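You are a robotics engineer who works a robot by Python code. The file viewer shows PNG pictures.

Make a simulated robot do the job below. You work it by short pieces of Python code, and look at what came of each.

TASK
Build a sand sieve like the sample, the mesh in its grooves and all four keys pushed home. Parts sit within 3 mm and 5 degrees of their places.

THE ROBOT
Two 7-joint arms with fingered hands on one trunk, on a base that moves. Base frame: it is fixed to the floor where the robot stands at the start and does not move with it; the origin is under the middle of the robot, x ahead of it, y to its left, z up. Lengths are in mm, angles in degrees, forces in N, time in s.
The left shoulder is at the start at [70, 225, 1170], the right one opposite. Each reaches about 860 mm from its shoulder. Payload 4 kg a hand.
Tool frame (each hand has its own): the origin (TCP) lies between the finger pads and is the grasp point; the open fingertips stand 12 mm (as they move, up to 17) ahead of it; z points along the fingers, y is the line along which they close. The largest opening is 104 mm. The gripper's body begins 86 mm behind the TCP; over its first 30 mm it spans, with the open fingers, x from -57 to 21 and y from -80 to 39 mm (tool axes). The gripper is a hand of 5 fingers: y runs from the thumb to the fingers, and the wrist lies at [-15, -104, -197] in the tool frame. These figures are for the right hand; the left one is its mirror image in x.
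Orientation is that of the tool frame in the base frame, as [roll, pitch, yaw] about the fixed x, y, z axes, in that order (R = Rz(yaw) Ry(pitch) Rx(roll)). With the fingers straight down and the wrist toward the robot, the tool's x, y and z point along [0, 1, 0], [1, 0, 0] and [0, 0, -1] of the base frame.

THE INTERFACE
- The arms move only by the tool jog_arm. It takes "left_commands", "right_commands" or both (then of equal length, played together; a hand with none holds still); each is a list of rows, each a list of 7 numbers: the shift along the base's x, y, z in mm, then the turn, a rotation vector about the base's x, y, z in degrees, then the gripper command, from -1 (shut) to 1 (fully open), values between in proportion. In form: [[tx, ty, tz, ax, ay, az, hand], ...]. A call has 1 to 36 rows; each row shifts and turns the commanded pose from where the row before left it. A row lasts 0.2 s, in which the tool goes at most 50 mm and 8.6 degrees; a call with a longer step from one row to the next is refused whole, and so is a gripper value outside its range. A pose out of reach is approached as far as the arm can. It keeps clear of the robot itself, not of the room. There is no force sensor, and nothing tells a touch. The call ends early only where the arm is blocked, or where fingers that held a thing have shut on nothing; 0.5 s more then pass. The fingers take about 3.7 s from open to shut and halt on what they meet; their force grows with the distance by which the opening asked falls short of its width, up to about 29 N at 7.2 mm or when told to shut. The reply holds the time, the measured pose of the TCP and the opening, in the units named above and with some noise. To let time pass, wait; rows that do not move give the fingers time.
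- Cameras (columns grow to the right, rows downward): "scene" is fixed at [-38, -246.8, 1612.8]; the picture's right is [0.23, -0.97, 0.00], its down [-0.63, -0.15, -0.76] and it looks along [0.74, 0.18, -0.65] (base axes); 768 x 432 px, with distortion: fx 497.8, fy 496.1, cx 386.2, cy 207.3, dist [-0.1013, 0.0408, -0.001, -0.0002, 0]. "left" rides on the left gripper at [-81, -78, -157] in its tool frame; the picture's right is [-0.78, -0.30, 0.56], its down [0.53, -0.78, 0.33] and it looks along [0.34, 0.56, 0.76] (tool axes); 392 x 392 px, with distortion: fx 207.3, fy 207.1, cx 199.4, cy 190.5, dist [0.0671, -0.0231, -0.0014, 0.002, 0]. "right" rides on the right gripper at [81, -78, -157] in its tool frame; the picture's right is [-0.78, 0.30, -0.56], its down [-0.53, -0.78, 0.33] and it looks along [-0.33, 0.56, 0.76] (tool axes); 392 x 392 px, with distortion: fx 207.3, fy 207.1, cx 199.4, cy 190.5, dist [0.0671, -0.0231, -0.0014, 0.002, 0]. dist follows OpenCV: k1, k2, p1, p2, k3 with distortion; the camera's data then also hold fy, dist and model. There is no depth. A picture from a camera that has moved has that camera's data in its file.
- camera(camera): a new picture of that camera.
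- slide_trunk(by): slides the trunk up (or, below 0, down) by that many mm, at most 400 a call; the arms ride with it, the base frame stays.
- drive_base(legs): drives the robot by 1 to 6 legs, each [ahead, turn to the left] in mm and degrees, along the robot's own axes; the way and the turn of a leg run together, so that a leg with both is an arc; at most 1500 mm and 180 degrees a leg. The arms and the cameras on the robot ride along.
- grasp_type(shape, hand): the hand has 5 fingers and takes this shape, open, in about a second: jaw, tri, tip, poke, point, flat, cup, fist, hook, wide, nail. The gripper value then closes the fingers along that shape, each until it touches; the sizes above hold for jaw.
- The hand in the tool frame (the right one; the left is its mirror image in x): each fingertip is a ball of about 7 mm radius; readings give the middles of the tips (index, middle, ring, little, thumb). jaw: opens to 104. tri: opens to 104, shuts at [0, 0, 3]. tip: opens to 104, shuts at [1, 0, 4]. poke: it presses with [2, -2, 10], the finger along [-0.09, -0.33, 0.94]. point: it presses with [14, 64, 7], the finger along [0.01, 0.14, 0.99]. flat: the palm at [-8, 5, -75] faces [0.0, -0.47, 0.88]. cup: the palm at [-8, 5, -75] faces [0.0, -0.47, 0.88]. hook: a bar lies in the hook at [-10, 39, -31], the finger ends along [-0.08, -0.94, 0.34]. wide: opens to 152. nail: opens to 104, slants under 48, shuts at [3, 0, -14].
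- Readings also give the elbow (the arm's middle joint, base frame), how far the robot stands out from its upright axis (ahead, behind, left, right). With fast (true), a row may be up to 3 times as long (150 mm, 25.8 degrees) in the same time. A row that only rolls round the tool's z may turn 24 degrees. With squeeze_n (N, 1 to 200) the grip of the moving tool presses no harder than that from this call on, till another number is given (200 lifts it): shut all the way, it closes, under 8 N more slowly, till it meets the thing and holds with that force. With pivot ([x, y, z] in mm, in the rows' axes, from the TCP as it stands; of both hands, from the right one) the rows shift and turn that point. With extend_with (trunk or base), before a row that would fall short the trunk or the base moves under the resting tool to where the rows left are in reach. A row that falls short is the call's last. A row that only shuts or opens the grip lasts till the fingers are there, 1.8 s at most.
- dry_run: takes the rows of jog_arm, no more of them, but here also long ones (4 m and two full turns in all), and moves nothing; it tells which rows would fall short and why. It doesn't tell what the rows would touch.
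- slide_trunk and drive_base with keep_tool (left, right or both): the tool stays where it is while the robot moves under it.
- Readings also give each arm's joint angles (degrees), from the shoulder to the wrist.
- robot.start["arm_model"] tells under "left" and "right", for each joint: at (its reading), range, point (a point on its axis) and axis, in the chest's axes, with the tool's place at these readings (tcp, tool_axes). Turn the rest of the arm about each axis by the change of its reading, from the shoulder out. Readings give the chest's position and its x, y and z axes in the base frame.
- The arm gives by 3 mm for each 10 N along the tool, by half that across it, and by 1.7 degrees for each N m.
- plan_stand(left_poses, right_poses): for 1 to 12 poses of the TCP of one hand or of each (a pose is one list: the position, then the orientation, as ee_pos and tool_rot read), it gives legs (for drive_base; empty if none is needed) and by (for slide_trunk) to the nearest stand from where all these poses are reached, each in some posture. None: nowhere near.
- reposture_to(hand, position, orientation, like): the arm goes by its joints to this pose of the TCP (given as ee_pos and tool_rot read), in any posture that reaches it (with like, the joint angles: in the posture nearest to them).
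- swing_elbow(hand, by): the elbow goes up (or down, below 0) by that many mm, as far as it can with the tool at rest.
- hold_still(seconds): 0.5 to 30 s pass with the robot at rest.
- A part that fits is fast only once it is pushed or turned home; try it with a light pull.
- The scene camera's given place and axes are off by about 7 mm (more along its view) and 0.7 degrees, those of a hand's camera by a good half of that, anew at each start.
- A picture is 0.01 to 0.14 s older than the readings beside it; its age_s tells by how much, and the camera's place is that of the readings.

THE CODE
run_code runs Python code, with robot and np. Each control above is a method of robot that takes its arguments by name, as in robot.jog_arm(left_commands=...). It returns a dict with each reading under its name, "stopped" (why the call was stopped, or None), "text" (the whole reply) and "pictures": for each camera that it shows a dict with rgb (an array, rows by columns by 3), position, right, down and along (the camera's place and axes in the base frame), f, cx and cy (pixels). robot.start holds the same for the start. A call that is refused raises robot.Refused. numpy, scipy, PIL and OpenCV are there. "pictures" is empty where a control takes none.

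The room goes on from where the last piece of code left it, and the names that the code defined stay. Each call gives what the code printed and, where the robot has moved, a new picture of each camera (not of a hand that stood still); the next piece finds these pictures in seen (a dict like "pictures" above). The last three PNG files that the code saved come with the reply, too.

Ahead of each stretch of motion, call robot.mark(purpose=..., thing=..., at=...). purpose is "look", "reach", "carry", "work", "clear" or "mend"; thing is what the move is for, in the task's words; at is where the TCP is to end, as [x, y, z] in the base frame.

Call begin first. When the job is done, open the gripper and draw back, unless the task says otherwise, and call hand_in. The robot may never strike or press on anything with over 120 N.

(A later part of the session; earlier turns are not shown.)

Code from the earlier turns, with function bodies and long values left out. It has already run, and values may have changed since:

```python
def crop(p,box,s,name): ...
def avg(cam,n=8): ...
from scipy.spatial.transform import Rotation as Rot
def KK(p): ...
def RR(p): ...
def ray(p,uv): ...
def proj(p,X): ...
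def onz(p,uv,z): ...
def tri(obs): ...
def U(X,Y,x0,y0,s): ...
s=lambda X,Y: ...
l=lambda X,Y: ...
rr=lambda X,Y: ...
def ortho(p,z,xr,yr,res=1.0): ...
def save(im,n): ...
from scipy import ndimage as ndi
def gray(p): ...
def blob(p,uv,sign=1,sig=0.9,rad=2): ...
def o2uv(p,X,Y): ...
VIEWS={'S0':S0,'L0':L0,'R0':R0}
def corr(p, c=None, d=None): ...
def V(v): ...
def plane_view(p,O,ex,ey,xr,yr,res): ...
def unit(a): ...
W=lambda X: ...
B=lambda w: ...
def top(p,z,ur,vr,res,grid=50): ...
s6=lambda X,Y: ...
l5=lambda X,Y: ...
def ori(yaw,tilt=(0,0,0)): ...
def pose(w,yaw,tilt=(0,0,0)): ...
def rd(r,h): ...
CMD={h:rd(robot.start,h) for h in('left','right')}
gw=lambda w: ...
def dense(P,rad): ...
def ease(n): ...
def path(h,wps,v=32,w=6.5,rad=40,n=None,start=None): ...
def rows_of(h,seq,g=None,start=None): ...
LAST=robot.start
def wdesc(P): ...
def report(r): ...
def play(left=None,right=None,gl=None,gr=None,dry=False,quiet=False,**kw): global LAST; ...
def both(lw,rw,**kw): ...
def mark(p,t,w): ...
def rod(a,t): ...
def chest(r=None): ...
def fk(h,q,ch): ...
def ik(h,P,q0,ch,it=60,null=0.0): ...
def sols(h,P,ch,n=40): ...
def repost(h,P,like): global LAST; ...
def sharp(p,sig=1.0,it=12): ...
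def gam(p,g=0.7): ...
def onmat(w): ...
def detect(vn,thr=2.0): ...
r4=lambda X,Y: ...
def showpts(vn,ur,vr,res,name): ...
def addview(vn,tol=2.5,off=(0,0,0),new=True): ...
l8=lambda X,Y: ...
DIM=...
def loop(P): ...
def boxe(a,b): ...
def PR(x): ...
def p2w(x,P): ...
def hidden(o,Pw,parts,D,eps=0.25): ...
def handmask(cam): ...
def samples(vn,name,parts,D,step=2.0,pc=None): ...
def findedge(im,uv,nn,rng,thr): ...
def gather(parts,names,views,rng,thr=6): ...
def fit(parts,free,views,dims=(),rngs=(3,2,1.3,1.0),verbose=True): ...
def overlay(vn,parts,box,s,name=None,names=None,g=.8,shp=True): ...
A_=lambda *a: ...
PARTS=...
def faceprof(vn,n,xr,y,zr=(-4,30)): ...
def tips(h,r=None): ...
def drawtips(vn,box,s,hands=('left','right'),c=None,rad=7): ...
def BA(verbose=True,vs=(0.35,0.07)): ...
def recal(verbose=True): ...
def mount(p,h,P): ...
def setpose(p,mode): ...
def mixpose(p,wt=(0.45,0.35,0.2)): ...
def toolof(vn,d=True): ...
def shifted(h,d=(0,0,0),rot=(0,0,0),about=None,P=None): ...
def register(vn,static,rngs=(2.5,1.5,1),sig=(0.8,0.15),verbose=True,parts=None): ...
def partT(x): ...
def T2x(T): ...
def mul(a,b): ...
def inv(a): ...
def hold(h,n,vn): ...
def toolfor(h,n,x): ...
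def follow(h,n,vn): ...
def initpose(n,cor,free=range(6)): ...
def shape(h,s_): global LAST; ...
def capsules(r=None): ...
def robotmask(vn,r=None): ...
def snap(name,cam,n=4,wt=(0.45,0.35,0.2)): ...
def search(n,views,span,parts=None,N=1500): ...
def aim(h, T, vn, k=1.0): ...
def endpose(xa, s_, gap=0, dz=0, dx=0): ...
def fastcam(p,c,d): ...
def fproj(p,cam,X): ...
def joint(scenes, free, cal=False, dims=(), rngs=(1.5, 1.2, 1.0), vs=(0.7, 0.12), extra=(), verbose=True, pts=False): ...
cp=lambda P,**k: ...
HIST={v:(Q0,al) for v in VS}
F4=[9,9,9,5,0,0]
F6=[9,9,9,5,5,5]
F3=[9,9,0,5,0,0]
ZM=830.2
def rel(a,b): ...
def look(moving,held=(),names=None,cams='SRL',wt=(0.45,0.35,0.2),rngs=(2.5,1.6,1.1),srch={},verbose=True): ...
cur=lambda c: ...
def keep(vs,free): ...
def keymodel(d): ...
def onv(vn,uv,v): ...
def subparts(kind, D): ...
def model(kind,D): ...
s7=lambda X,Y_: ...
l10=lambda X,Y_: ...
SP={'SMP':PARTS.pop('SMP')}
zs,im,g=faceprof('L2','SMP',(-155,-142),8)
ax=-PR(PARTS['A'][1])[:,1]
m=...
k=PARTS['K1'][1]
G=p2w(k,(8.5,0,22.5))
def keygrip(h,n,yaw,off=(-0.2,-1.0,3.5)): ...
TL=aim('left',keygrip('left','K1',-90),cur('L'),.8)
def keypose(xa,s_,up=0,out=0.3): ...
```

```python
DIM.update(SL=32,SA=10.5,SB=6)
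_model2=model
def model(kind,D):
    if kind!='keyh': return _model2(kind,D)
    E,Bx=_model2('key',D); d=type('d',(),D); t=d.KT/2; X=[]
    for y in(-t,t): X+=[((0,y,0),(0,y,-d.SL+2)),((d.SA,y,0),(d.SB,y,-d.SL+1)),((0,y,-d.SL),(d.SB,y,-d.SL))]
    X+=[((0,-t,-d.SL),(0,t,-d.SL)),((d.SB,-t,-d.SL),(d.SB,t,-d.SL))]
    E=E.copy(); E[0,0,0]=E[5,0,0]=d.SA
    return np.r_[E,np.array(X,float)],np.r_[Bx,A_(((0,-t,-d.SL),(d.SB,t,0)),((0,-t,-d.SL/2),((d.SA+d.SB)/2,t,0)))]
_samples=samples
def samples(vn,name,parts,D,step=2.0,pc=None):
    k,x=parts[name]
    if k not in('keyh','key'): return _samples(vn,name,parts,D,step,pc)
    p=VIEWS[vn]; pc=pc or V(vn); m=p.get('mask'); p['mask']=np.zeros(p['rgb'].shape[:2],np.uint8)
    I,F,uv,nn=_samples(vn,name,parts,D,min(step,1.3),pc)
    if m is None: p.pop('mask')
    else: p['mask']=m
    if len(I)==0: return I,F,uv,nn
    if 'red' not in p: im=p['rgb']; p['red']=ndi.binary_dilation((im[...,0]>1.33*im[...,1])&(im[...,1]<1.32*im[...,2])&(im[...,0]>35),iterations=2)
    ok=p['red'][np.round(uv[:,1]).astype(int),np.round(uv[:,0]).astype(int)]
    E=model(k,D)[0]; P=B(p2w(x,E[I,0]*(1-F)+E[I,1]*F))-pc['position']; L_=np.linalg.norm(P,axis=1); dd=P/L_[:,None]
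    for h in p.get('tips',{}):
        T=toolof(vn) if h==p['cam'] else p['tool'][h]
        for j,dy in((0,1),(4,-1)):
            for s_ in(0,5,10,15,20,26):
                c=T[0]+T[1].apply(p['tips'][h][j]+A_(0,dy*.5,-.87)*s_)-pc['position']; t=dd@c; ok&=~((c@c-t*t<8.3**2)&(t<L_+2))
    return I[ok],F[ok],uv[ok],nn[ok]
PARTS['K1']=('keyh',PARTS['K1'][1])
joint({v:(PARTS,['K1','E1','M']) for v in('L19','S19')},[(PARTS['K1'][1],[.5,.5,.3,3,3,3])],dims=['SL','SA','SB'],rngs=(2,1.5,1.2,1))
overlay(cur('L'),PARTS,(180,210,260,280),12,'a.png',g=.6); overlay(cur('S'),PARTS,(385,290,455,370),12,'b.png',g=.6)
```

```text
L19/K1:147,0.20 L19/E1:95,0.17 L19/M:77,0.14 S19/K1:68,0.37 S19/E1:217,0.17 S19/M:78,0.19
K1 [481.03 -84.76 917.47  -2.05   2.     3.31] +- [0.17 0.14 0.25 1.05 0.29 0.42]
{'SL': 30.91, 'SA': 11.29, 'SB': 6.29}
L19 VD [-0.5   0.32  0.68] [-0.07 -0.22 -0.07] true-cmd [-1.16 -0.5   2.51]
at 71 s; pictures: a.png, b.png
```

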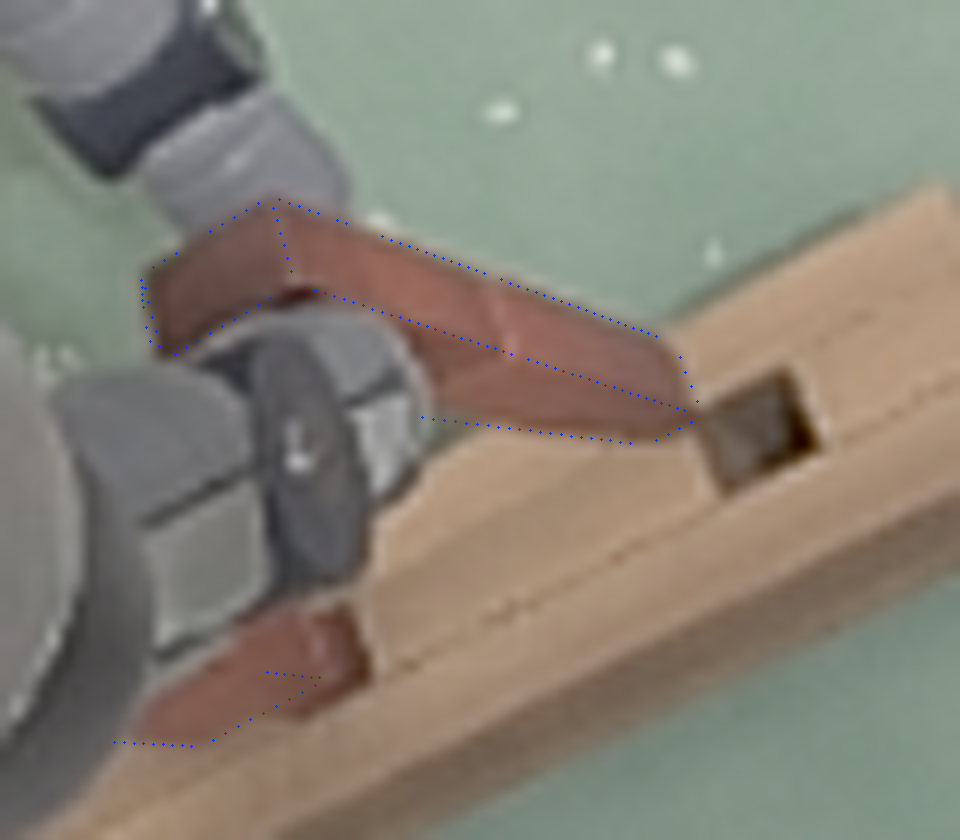

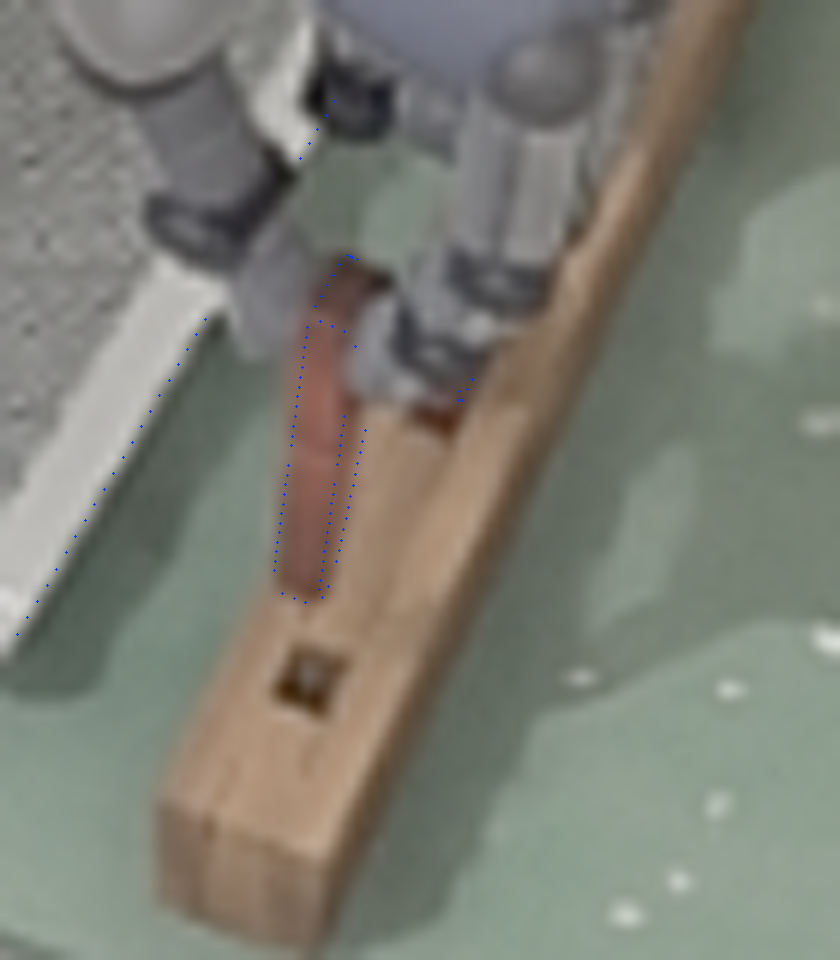

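```python
DIM.update(SL=30.5,SA=10.8,SB=6)
hold('left','K1',cur('L'))
XA=A_(590.5,215.2,ZM,176.5,0,0)
TL=toolfor('left','K1',keypose(XA,-1,45,2.5)); print(wdesc(TL))
play(left=path('left',[shifted('left',(10,20,22)),shifted('left',(0,0,20),P=TL),TL],rad=20)); print(LAST['left_fingertips'])
PARTS['A'][1][:]=XA; PARTS['E2'][1][:]=endpose(XA,-1)
FL=[5,5,.3,3,.5,.3]
look({'K1':[.5,.5,.3,2,2,2],'A':FL,'E2':[5,5,.3,3,.3,.5]},[('left','K1')],srch={'A':(1,2,0,1,0,0),'E2':(1,2,0,1,0,0)}); print(rel('A','E2'),rel('E2','K1'))
overlay(cur('L'),PARTS,(170,190,310,320),8,'a.png',g=.7); overlay(cur('S'),PARTS,(280,165,370,245),10,'b.png',g=.7)
```

```text
(array([718.8, 224.2, 951. ]), np.float64(-1.5), [3.24, -2.2])
t 75.3 stopped: None
  left [716.2 222.8 952. ] -1.67 [3.34, -2.3] err [-2.6 -1.4  1. ] [ 0.1 -0.1 -0.2] w 5.3 q [ 72  15 -58  60  42 -69  26]
  right [ 540.5 -330.5  989.6] 5.1 [0.02, -0.2] err [ 0.5 -0.5 -0.4] [ 0.  -0.2  0.1] w 31.5 q [ 113   90 -110  119   69  -62   38]
[[-1.6, 6.5, 4.1], [8.6, -2.6, -58.4], [25.0, -3.7, -65.3], [36.9, -5.1, -71.4], [-1.5, -10.1, 2.3]]
S20/A:155,0.09 S20/B:158,0.10 S20/E1:216,0.19 S20/E2:180,0.13 S20/M:151,0.20 S20/K1:34,0.23 S20/K2:53,0.19 S20/K3:59,0.17 S20/K4:53,0.11 R20/E2:10,0.23 R20/K3:13,0.20 R20/K4:60,0.16 L20/A:92,0.12 L20/B:156,0.12 L20/E2:151,0.23 L20/M:38,0.43 L20/K1:127,0.11
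K1 [715.76 218.81 925.49  88.41  -0.6    0.66] +- [0.23 0.2  0.26 1.09 0.44 0.35]
A [590.47 216.19 830.18 176.82   0.21  -0.1 ] +- [0.23 0.23 0.28 0.06 0.2  0.11]
E2 [711.26 116.09 830.31  85.53  -0.13  -0.12] +- [0.28 0.19 0.24 0.07 0.1  0.26]
R20 VD [-0.09  0.35  0.03] [-0.03 -0.    0.1 ] true-cmd [0.47 0.29 0.16]
L20 VD [-1.3   1.77  0.36] [ 0.06  0.14 -0.06] true-cmd [-3.08  1.29  0.74]
view 20 vs predicted {'K1': [-1.4, 1.5, 0.0, 2.0, -0.6, 0.7], 'A': [-0.0, 1.0, -0.0, 0.3, 0.2, -0.1], 'E2': [-1.1, 1.1, 0.1, -1.0, -0.1, -0.1]}
[-126.2   93.2    0.3  -91.3    0.3    0. ] [102.6   3.3  95.4   2.9   0.7   0.5]
at 75 s; pictures: scene, left, a.png, b.png
```

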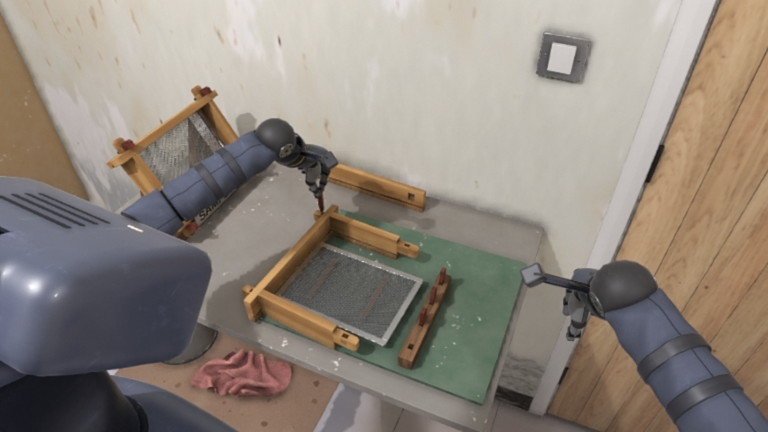

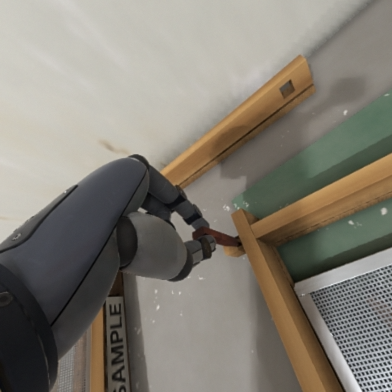

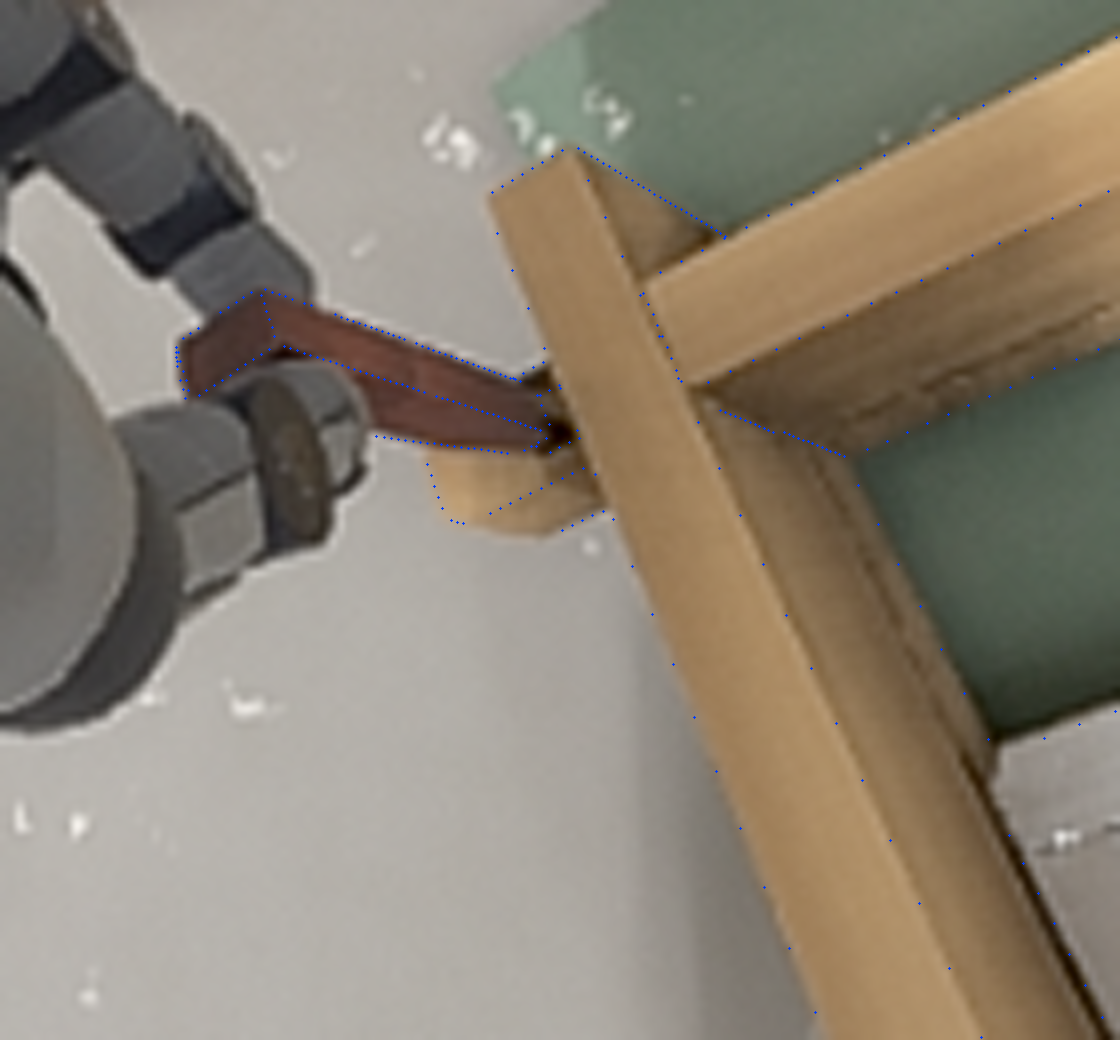

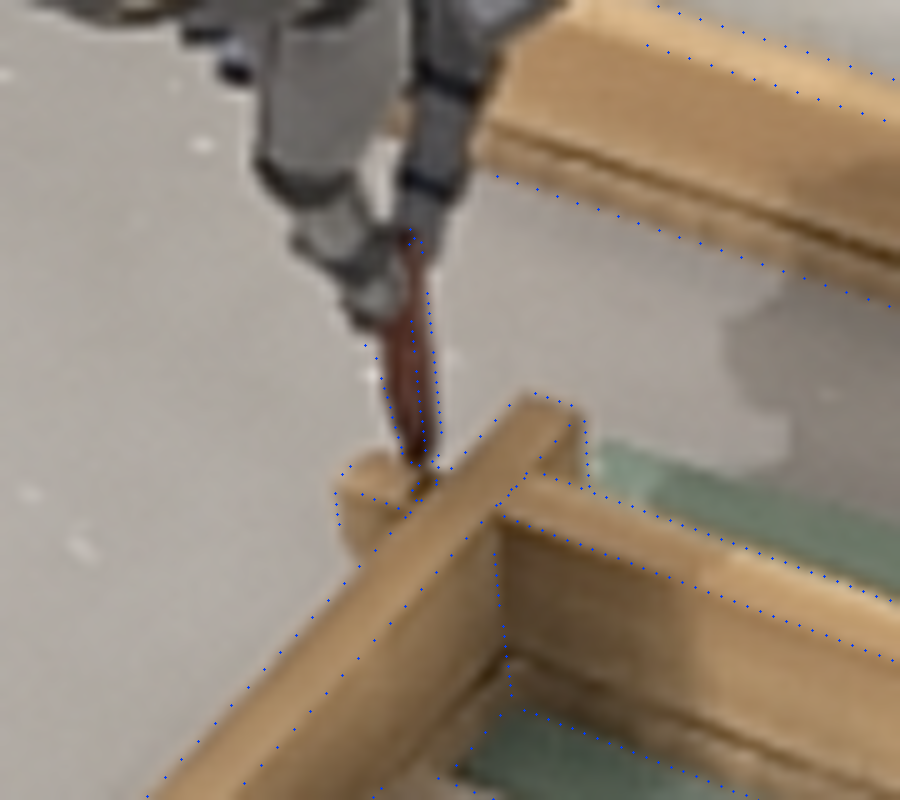

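```python
keep([cur(c) for c in 'SRL'],{'A':F4,'E1':F4,'E2':F4,'M':F4,'K1':F6})
def keyin(e,sx,up,x=101.2):
    return T2x(mul(partT(PARTS[e][1]),(A_(sx*x,0,DIM['T1']+up),Rot.from_euler('z',0 if sx>0 else 180,degrees=True))))
def tiprel(e,k):
    P=p2w(PARTS[k][1],[(0,0,-DIM['SL']),(0,0,0),(8,0,DIM['KZ'])]); x=PARTS[e][1]; return (P-x[:3])@PR(x)
hold('left','K1',cur('L'))
play(left=path('left',[aim('left',toolfor('left','K1',keyin('E2',1,u_,103)),cur('L')) for u_ in(41,33)],v=4,rad=2))
FS=[.4,.4,.2,.2,.2,.2]
look({'K1':[.3,.3,.2,1,1,1],'A':FS,'E2':FS},[('left','K1')],names=['A','B','E2','K1']); print(rel('A','E2'),rel('E2','K1'),tiprel('E2','K1'))
overlay(cur('L'),PARTS,(180,200,280,290),11,'a.png',g=.7)
```

```text
t 76.7 stopped: None
  left [720.8 225.5 938.6] -4.29 [3.58, -3.07] err [-1.3  1.3  0.2] [0.  0.1 0.1] w 5.3 q [ 72  15 -58  59  42 -66  22]
  right [ 540.5 -330.4  989.7] 5.1 [0.02, -0.2] err [ 0.5 -0.4 -0.3] [ 0.  -0.2  0.1] w 31.5 q [ 113   90 -110  119   69  -62   38]
S21/A:158,0.11 S21/B:158,0.11 S21/E2:180,0.12 S21/K1:29,0.30 R21/E2:10,0.33 L21/A:88,0.14 L21/B:152,0.18 L21/E2:152,0.23 L21/K1:119,0.14
K1 [720.66 219.15 912.19  86.45  -0.36   0.13] +- [0.19 0.17 0.18 0.8  0.46 0.42]
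A [590.45 216.01 830.2  176.74   0.31  -0.12] +- [0.17 0.18 0.18 0.06 0.15 0.1 ]
E2 [711.36 116.03 830.31  85.49  -0.16  -0.1 ] +- [0.18 0.15 0.17 0.06 0.09 0.16]
R21 VD [-0.04  0.02  0.01] [-0.    0.    0.08] true-cmd [0.45 0.07 0.16]
L21 VD [-0.99  0.02  1.15] [0.04 0.19 0.07] true-cmd [-2.19  0.96  1.  ]
view 21 vs predicted {'K1': [-1.0, 0.8, -0.1, 0.7, -0.1, 0.3], 'A': [-0.0, -0.2, 0.0, -0.1, 0.1, -0.0], 'E2': [0.1, -0.1, -0.0, -0.0, -0.0, 0.0]}
[-126.4   92.9    0.4  -91.3    0.5   -0. ] [103.3  -1.3  82.2   1.    0.2   0.2] [[103.2  -1.2  51.7]
 [103.3  -1.3  82.2]
 [111.4  -1.3 112.7]]
at 77 s; pictures: scene, left, a.png
```

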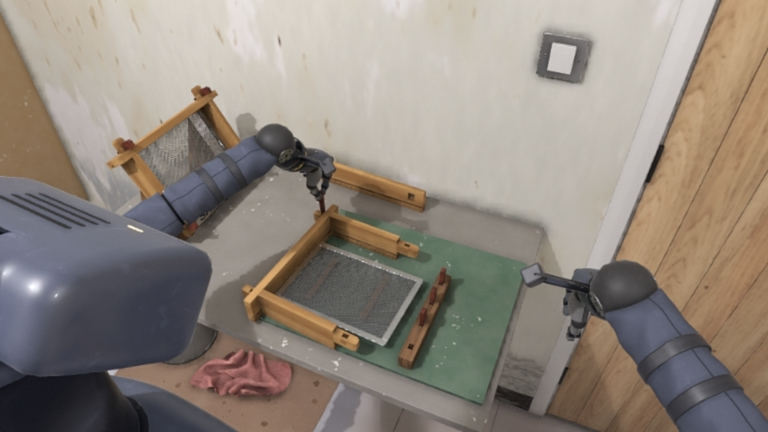

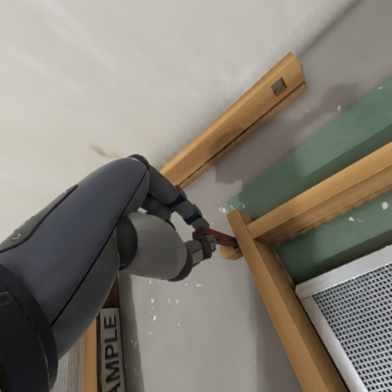

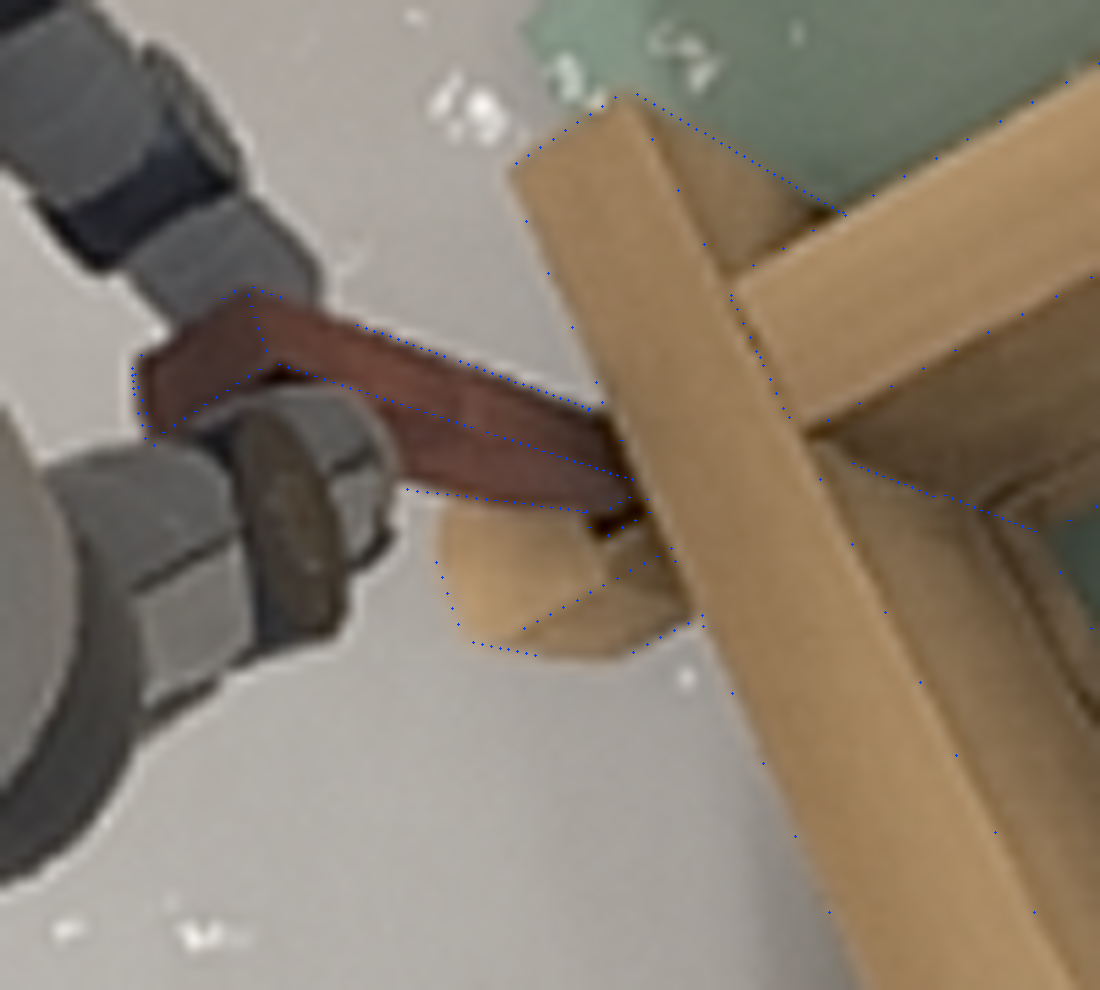

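```python
hold('left','K1',cur('L'))
wp=[aim('left',toolfor('left','K1',keyin('E2',1,u_,x_)),cur('L')) for u_,x_ in((31.5,102.6),(27,102.4),(9,101.2))]
mark('work','first key',W(wp[-1][0])-[0,0,9])
play(left=[wp[0]]+path('left',wp[1:],v=4,rad=2,start=wp[0]))
look({'K1':[.5,.5,.5,2,2,2],'A':FS,'E2':FS},[('left','K1')],names=['A','B','E2','K1']); print(rel('A','E2'),rel('E2','K1'),tiprel('E2','K1'))
overlay(cur('L'),PARTS,(180,200,280,290),11,'a.png',g=.7)
```

```text
t 78.9 stopped: None
  left [719.2 220.8 923.1] -5.22 [3.56, -3.93] err [-1.5 -1.2  8. ] [-0.2 -0.5  0.1] w 5.5 q [ 70  15 -58  59  41 -64  22]
  right [ 539.1 -330.7  990.2] 5.1 [0.02, -0.2] err [-0.9 -0.7  0.2] [ 0.  -0.2  0.1] w 31.5 q [ 113   90 -110  119   69  -62   38]
S22/A:152,0.16 S22/B:163,0.10 S22/E2:181,0.28 S22/K1:6,0.82 R22/E2:8,0.73 L22/A:86,0.12 L22/B:149,0.16 L22/E2:142,0.19 L22/K1:29,0.43
K1 [720.42 216.45 892.43  87.06  -3.52   0.73] +- [0.33 0.36 0.47 1.56 1.06 0.77]
A [590.65 216.64 830.33 176.84   0.02  -0.17] +- [0.18 0.2  0.18 0.06 0.16 0.1 ]
E2 [712.52 116.76 830.67  85.77  -1.     0.08] +- [0.18 0.17 0.18 0.07 0.12 0.15]
R22 VD [-0.22 -0.2   0.53] [ 0.03 -0.05  0.04] true-cmd [-0.43 -0.16  0.79]
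L22 VD [-1.29  0.55  2.33] [ 0.11 -0.08  0.03] true-cmd [-1.79  0.11  6.96]
view 22 vs predicted {'K1': [-0.6, 1.2, 0.3, 1.7, -3.2, 1.3], 'A': [0.2, 0.6, 0.1, 0.1, -0.3, -0.0], 'E2': [1.2, 0.7, 0.4, 0.3, -0.8, 0.2]}
[-127.2   93.     0.   -91.1    1.    -0.2] [98.9 -0.5 63.5  1.3  0.5  2.6] [[ 97.5  -0.3  33. ]
 [ 98.9  -0.5  63.5]
 [108.3  -0.6  93.7]]
at 79 s; pictures: scene, left, a.png
```

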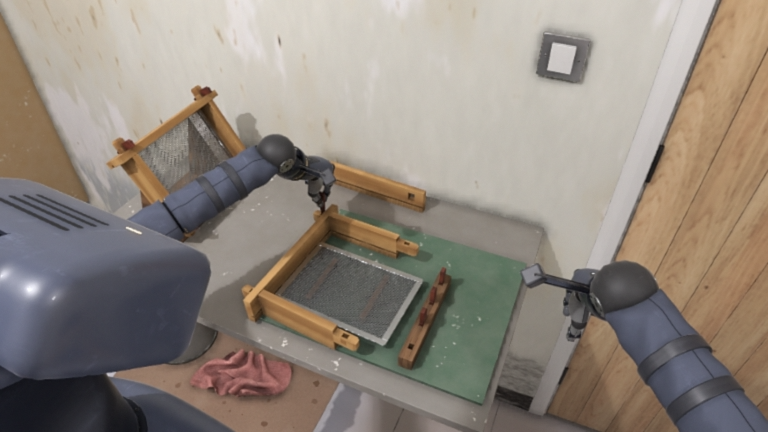

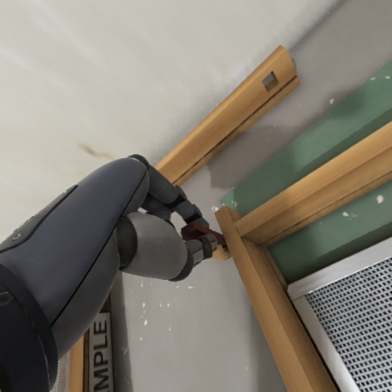

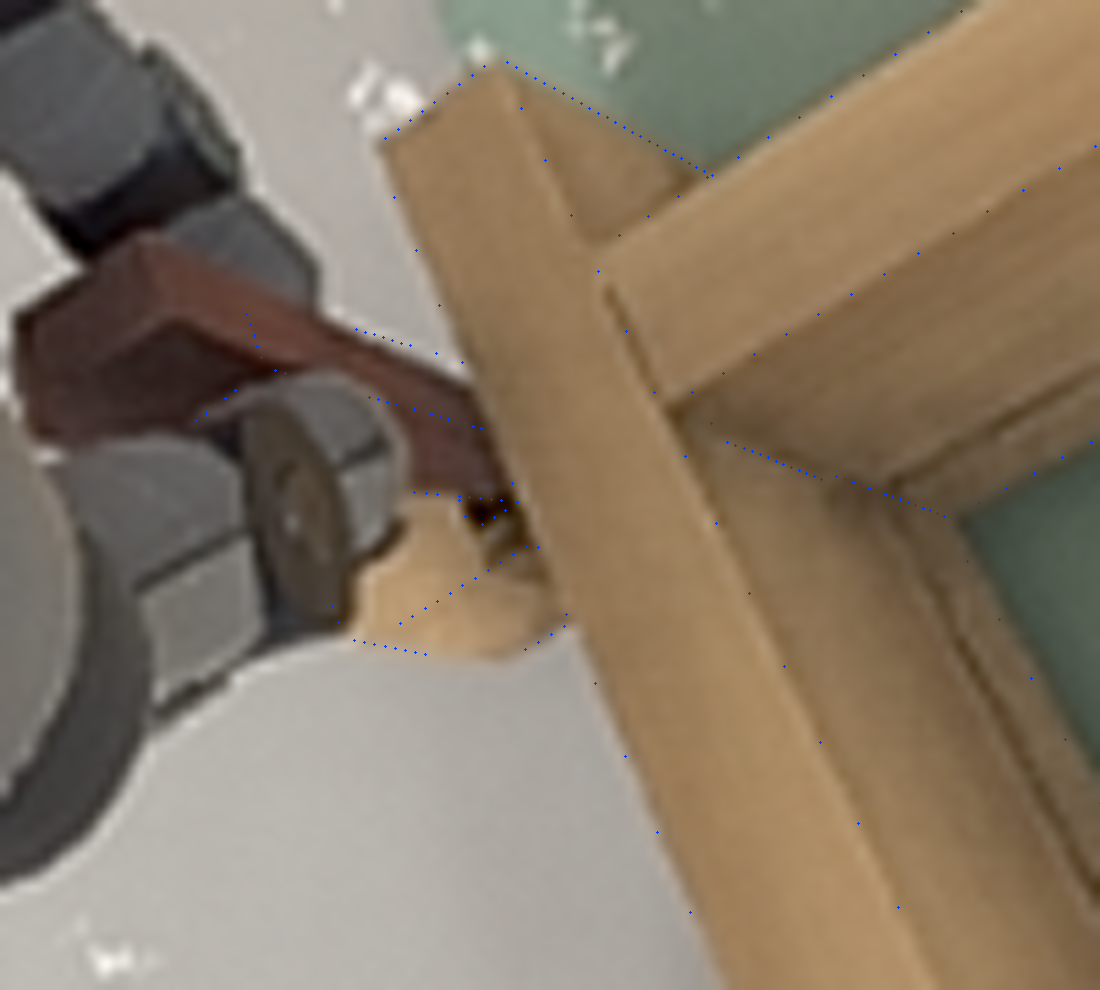

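```python
print(LAST['left_fingertips'])
PARTS['K1'][1][:]=(720.5,218,910,87,0,0); d=type('d',(),DIM); q11=lambda X,Y:U(X,Y,180,200,11)
VIEWS['L22']['vs']=(3,.3)
initpose('K1',[('L22',(0,-3.6,d.KZ),q11(145,232)),('L22',(0,3.6,d.KZ),q11(178,322)),('L22',(d.KA-d.KC,-3.6,d.KZ),q11(14,318)),('L22',(d.SB,3,-d.SL),q11(465,497))],free=[0,1,3,4,5])
joint({v:(PARTS,['K1','E2','A','B']) for v in('L22','S22')},[(PARTS['K1'][1],[2,2,2,3,3,3]),(PARTS['E2'][1],FS),(PARTS['A'][1],FS)],rngs=(2,1.5,1.2,1)); print(rel('E2','K1'),tiprel('E2','K1'))
overlay('L22',PARTS,(175,210,255,275),14,'a.png',g=.55); overlay('L21',PARTS,(185,210,265,275),14,'b.png',g=.55,names=[]); overlay('S22',PARTS,(295,180,345,230),16,'c.png',g=.7)
```

```text
[[-1.6, 6.5, 4.1], [8.6, -2.6, -58.4], [25.0, -3.7, -65.3], [36.9, -5.1, -71.4], [-2.1, -9.8, 1.9]]
init K1 [720.  217.7 910.   86.3   6.6  -3.2]
L22/K1:116,0.20 L22/E2:143,0.18 L22/A:87,0.15 L22/B:149,0.15 S22/K1:18,0.36 S22/E2:181,0.22 S22/A:152,0.12 S22/B:163,0.11
K1 [718.83 216.69 912.02  85.22   4.98  -1.84] +- [0.66 0.57 0.9  0.76 0.45 0.43]
E2 [712.63 116.86 830.77  85.78  -1.21   0.05] +- [0.18 0.17 0.18 0.08 0.12 0.15]
A [590.73 216.76 830.37 176.86  -0.15  -0.17] +- [0.19 0.2  0.18 0.06 0.16 0.1 ]
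L22 VD [-1.23  1.1   2.7 ] [ 0.03 -0.03 -0.  ] true-cmd [-1.8   0.38  7.13]
[98.3  1.1 83.3 -0.6 -1.4 -6.3] [[101.6   0.3  53. ]
 [ 98.3   1.1  83.3]
 [102.9   1.8 114.6]]
at 79 s; pictures: a.png, b.png, c.png
```

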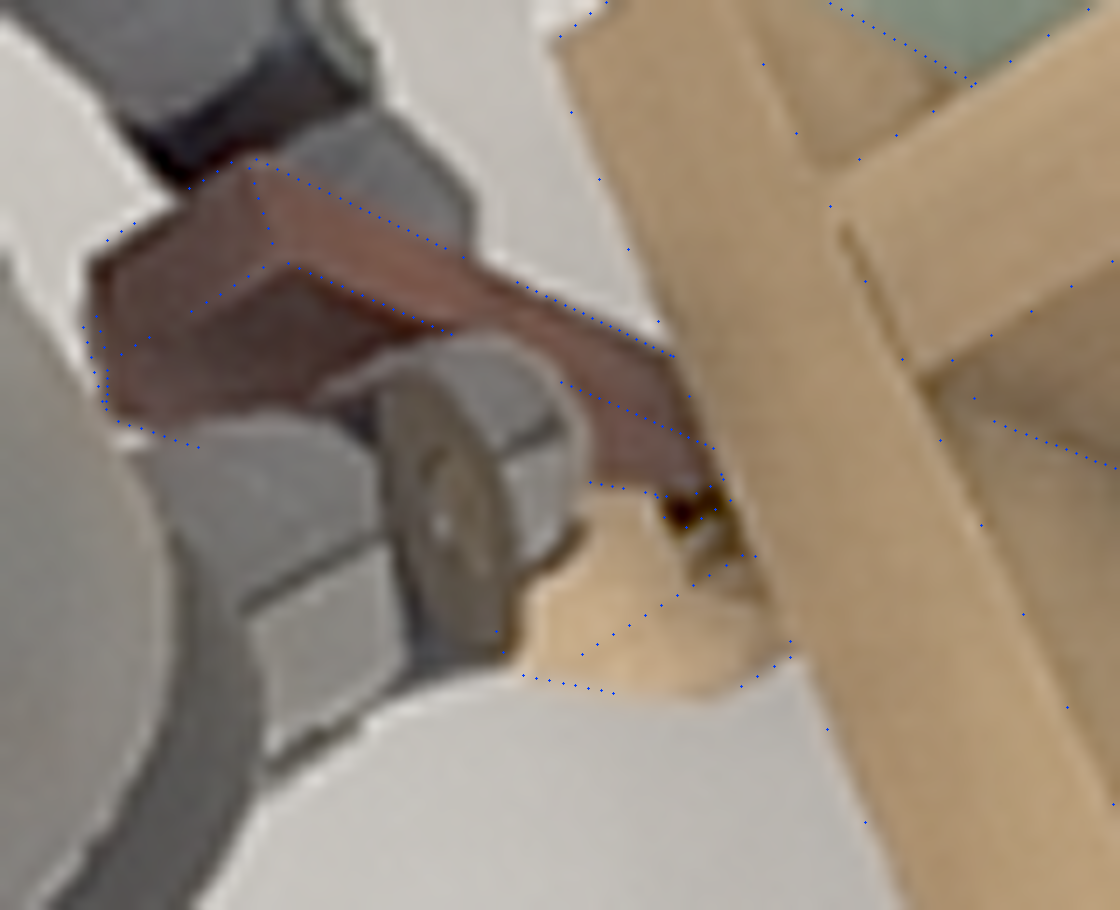

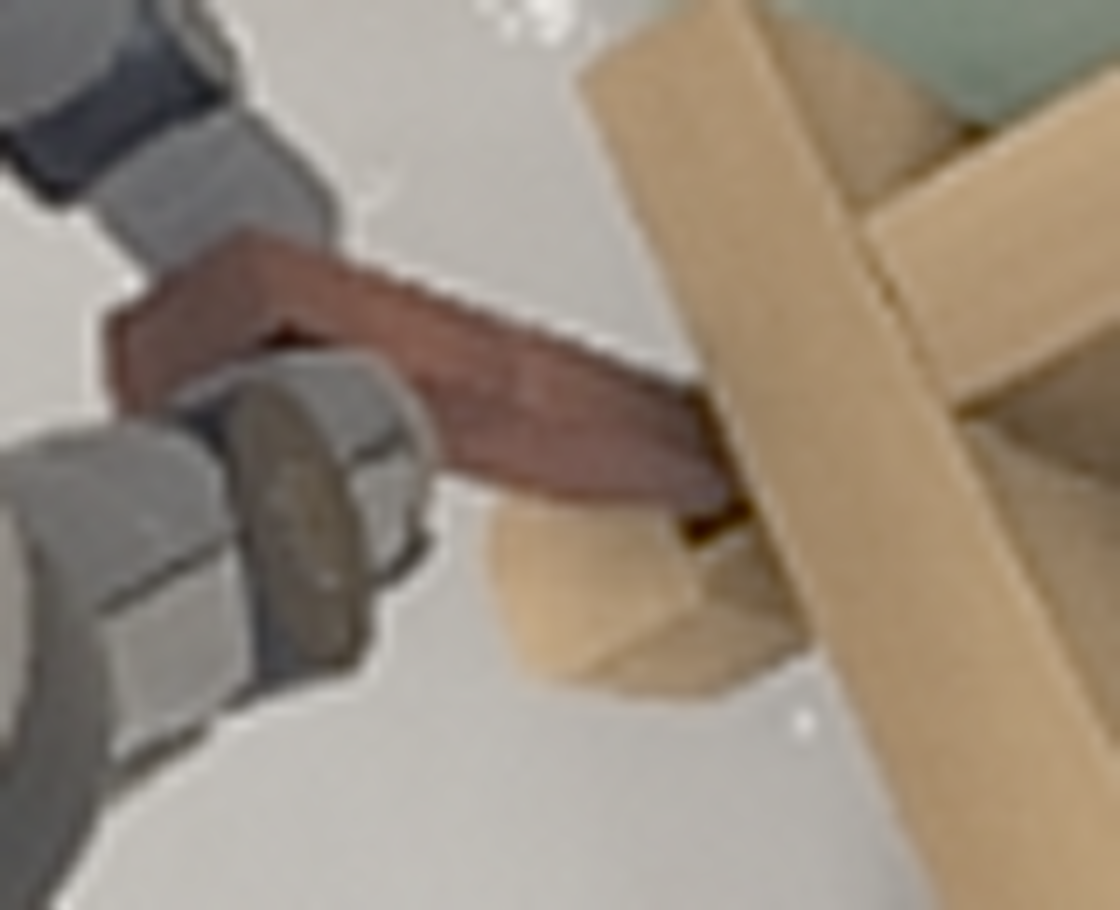

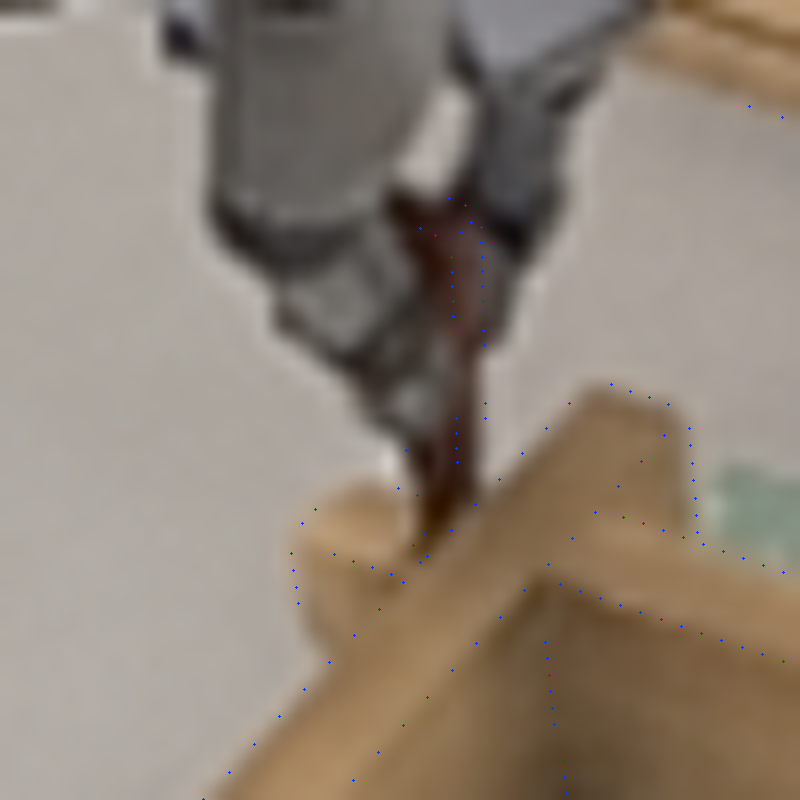

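```python
DIM['SL']=33
def tipz(e,k):
    P=p2w(PARTS[k][1],[(3,0,-DIM['SL'])]); x=PARTS[e][1]; return ((P-x[:3])@PR(x))[:,2]-DIM['T1']
for sl in(31,33,35):
    DIM['SL']=sl
    joint({v:(PARTS,['K1','E2','A','B']) for v in('L22','S22')},[(PARTS['K1'][1],[2,2,2,3,3,3])],rngs=(1.5,1.2,1),extra=[(lambda:tipz('E2','K1'),[PARTS['K1'][1]],1/.1,None,None)],verbose=False)
    T=toolof('L22'); pin=W(T[0]+T[1].apply([-1.8,-1.7,3])); x=PARTS['K1'][1]
    print(sl,rel('E2','K1'),tiprel('E2','K1')[0],'pinch in key',(pin-x[:3])@PR(x))
    K19={'K1':('keyh',A_(481.03,-84.76,917.47,-2,1,2)),**{n:Q for n,Q in HIST['L20'][0].items() if n in('E1','M')}}
    joint({v:(K19,list(K19)) for v in('L19','S19')},[(K19['K1'][1],[.5,.5,.3,3,3,3])],rngs=(2,1.5,1.2,1))
    T=toolof('L19'); pin=W(T[0]+T[1].apply([-.6,-1.8,3])); x=K19['K1'][1]; print('  pinch in key 19',(pin-x[:3])@PR(x))
    if sl>31: overlay('S19',K19,(395,305,430,355),16,'%s.png'%'ab'[sl>33],g=.6)
DIM['SL']=33
```

```text
31 [100.3  -0.8  80.4   0.4  -0.7  -5.3] [103.2  -1.2  49.5] pinch in key [2.9 3.7 9.8]
L19/K1:151,0.23 L19/E1:93,0.17 L19/M:77,0.13 S19/K1:68,0.33 S19/E1:221,0.18 S19/M:78,0.19
K1 [481.   -84.72 917.68  -1.94   1.99   3.18] +- [0.15 0.14 0.23 1.05 0.23 0.27]
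L19 VD [-0.5   0.28  0.74] [-0.06 -0.22 -0.07] true-cmd [-1.17 -0.52  2.55]
  pinch in key 19 [ 5.9  1.8 22.8]
33 [99.3  0.  82.2 -0.1 -2.  -6.7] [103.2  -1.2  49.4] pinch in key [3.9 2.7 7.9]
L19/K1:157,0.24 L19/E1:95,0.17 L19/M:77,0.15 S19/K1:74,0.38 S19/E1:221,0.18 S19/M:78,0.19
K1 [481.11 -84.71 917.87  -1.86   1.61   2.32] +- [0.16 0.14 0.23 1.04 0.2  0.28]
L19 VD [-0.5   0.34  0.65] [-0.07 -0.22 -0.07] true-cmd [-1.15 -0.49  2.49]
  pinch in key 19 [ 6.2  1.7 22.4]
35 [97.9  1.3 84.1 -0.9 -2.2 -6.7] [102.   -0.   49.4] pinch in key [5.1 1.5 5.8]
L19/K1:158,0.22 L19/E1:95,0.15 L19/M:77,0.16 S19/K1:78,0.40 S19/E1:221,0.18 S19/M:78,0.19
K1 [481.06 -84.79 917.91  -1.54   1.3    2.44] +- [0.16 0.14 0.23 1.05 0.22 0.36]
L19 VD [-0.5   0.38  0.58] [-0.07 -0.22 -0.07] true-cmd [-1.15 -0.47  2.43]
  pinch in key 19 [ 6.2  1.6 22.3]
at 79 s; pictures: a.png, b.png
```

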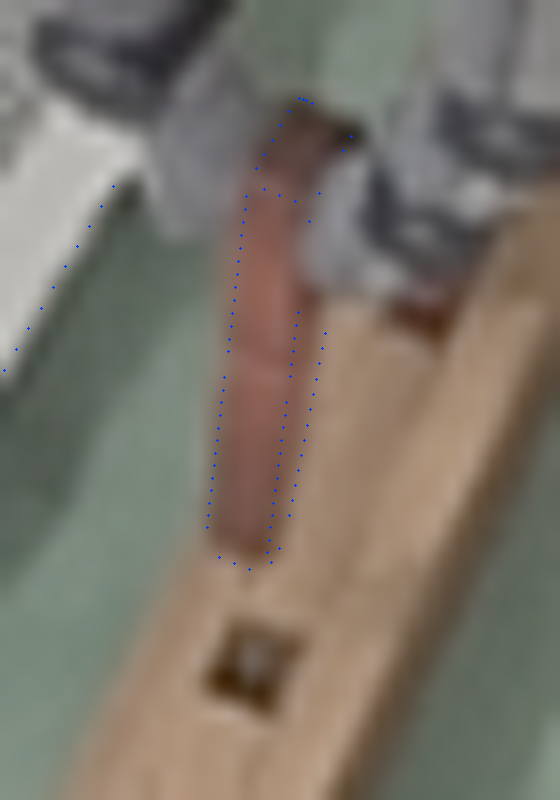

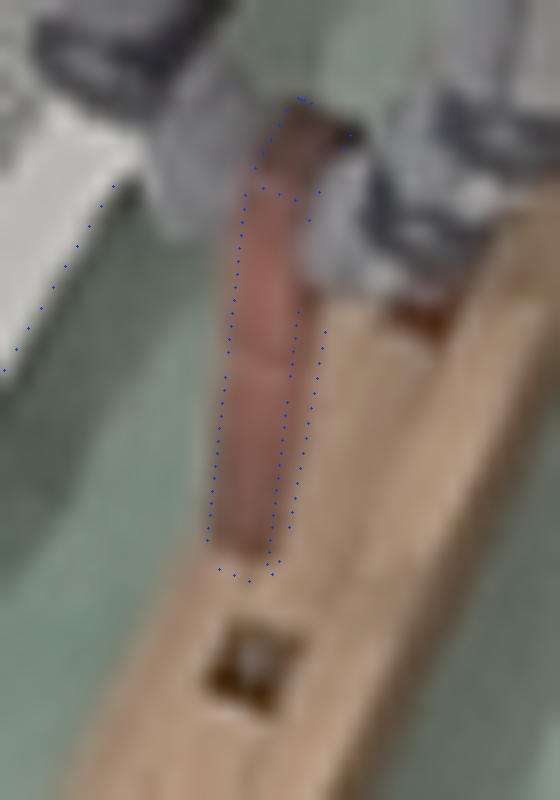

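```python
DIM['SL']=32; PARTS['K1'][1][:]=(720.5,218,910,86.3,5,-1)
joint({v:(PARTS,['K1','E2','A','B']) for v in('L22','S22')},[(PARTS['K1'][1],[2,2,2,3,3,3])],rngs=(2,1.5,1.2,1),extra=[(lambda:tipz('E2','K1'),[PARTS['K1'][1]],1/.1,None,None)],verbose=False); print(rel('E2','K1'),tiprel('E2','K1'))
hold('left','K1','L22')
PARTS['E2'][1][:]=(711.7,116.3,830.3,85.55,-.2,0)
TL=aim('left',toolfor('left','K1',keyin('E2',1,34,102.3)),'L21'); print(W(TL[0]-CMD['left'][0]))
mark('mend','first key',W(TL[0]))
play(left=path('left',[shifted('left',(0,0,7.5)),TL],v=3,w=1.5,rad=1))
look({'K1':[.4,.4,.4,1.5,1.5,1.5],'A':FS,'E2':FS},[('left','K1')],names=['A','B','E2','K1'],cams='SL'); print(rel('A','E2'),rel('E2','K1'),tiprel('E2','K1'))
overlay(cur('L'),PARTS,(175,210,255,275),14,'a.png',g=.55)
```

```text
[99.9 -0.4 81.3  0.2 -1.5 -6.3] [[103.4  -1.2  49.5]
 [ 99.9  -0.4  81.3]
 [104.5   0.4 112.5]]
[0.  1.  9.6]
t 81.0 stopped: None
  left [718.3 222.7 925.6] -5.57 [-1.62, -2.15] err [-2.4 -0.3  0.9] [-0.1 -0.   0.2] w 5.2 q [ 70  15 -56  57  46 -64  19]
  right [ 540.5 -329.7  990. ] 5.1 [0.02, -0.2] err [0.5 0.3 0. ] [ 0.  -0.2  0.1] w 31.5 q [ 113   90 -110  119   70  -62   38]
S23/A:151,0.10 S23/B:163,0.11 S23/E2:177,0.12 S23/K1:26,0.22 L23/A:86,0.19 L23/B:147,0.16 L23/E2:157,0.24 L23/K1:102,0.25
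K1 [719.85 218.86 913.33  85.1   -0.25   1.19] +- [0.27 0.21 0.34 1.1  0.59 0.66]
A [590.67 216.09 830.31 176.84   0.11  -0.19] +- [0.19 0.17 0.18 0.07 0.14 0.1 ]
E2 [711.48 116.15 830.2   85.57  -0.19  -0.14] +- [0.19 0.16 0.18 0.08 0.12 0.16]
L23 VD [-1.07  0.33  1.  ] [0.11 0.1  0.03] true-cmd [-2.52  0.68  1.46]
view 23 vs predicted {'K1': [-0.9, 1.2, 0.1, -0.4, 0.0, 1.4], 'A': [-0.1, -0.7, -0.1, -0.0, 0.3, -0.0], 'E2': [-0.2, -0.2, -0.1, 0.0, 0.0, -0.1]}
[-126.1   93.1   -0.3  -91.3    0.3   -0. ] [102.8  -0.6  83.4  -0.5   1.3   0.2] [[102.7   0.1  51.5]
 [102.8  -0.6  83.4]
 [110.9  -1.4 114. ]]
at 81 s; pictures: scene, left, a.png
```

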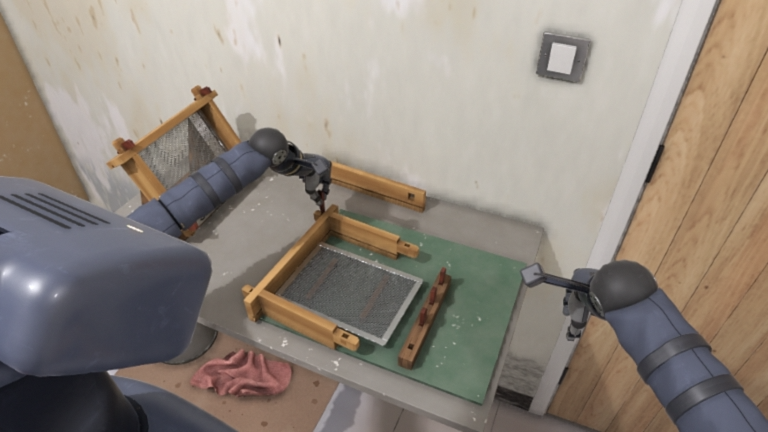

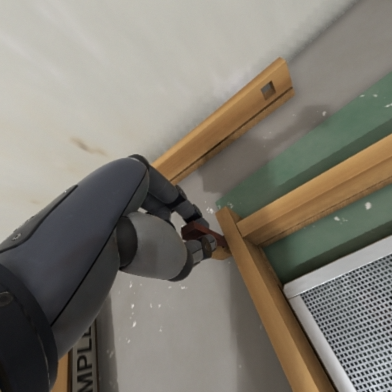

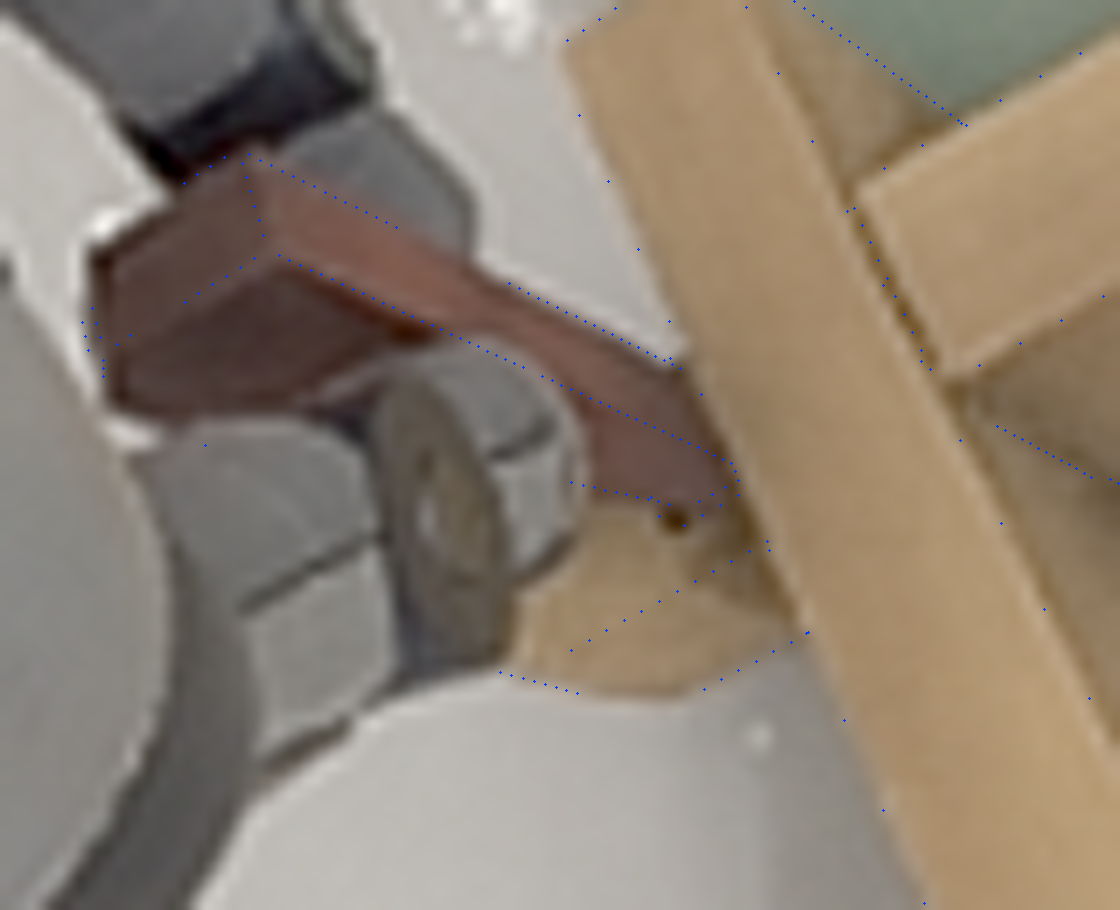

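```python
mark('work','first key',W(CMD['left'][0])-[0,0,30])
play(left=path('left',[shifted('left',(0,0,-6.5))],v=2.5))
look({'K1':[.4,.4,.4,1.5,1.5,1.5],'A':FS,'E2':FS},[('left','K1')],names=['A','B','E2','K1'],cams='SL',wt=(0,.6,.4)); print(rel('A','E2'),rel('E2','K1'),tiprel('E2','K1'))
overlay(cur('L'),PARTS,(175,210,255,275),14,'a.png',g=.55)
```

```text
t 82.0 stopped: None
  left [718.2 222.9 922.9] -5.57 [-1.53, -2.26] err [-2.4 -0.1  4.7] [-0.  -0.1  0.2] w 5.2 q [ 69  15 -56  57  46 -63  19]
  right [ 540.6 -330.7  989.2] 5.1 [0.02, -0.2] err [ 0.6 -0.7 -0.8] [ 0.  -0.2  0.1] w 31.5 q [ 113   90 -110  119   69  -62   38]
S24/A:154,0.12 S24/B:166,0.12 S24/E2:176,0.13 S24/K1:25,0.26 L24/A:85,0.14 L24/B:147,0.18 L24/E2:151,0.23 L24/K1:116,0.22
K1 [719.65 218.44 911.3   83.44   0.39   2.06] +- [0.27 0.21 0.33 0.7  0.54 0.64]
A [590.52 216.01 830.32 176.86   0.21  -0.17] +- [0.18 0.18 0.18 0.06 0.15 0.1 ]
E2 [711.41 116.   830.13  85.53  -0.24  -0.17] +- [0.19 0.17 0.18 0.07 0.12 0.16]
L24 VD [-0.39  0.28 -0.09] [ 0.09  0.08 -0.06] true-cmd [-2.19  0.19  4.8 ]
view 24 vs predicted {'K1': [-0.6, 1.1, 0.2, -2.2, 0.7, 2.5], 'A': [-0.2, -0.1, 0.0, 0.0, 0.1, 0.0], 'E2': [-0.1, -0.1, -0.1, -0.0, -0.0, -0.0]}
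[-126.2   93.2   -0.2  -91.3    0.4    0. ] [102.5  -0.5  81.6  -2.1   2.3  -0.4] [[102.7   0.8  49.6]
 [102.5  -0.5  81.6]
 [110.2  -2.  112.2]]
at 82 s; pictures: scene, left, a.png
```

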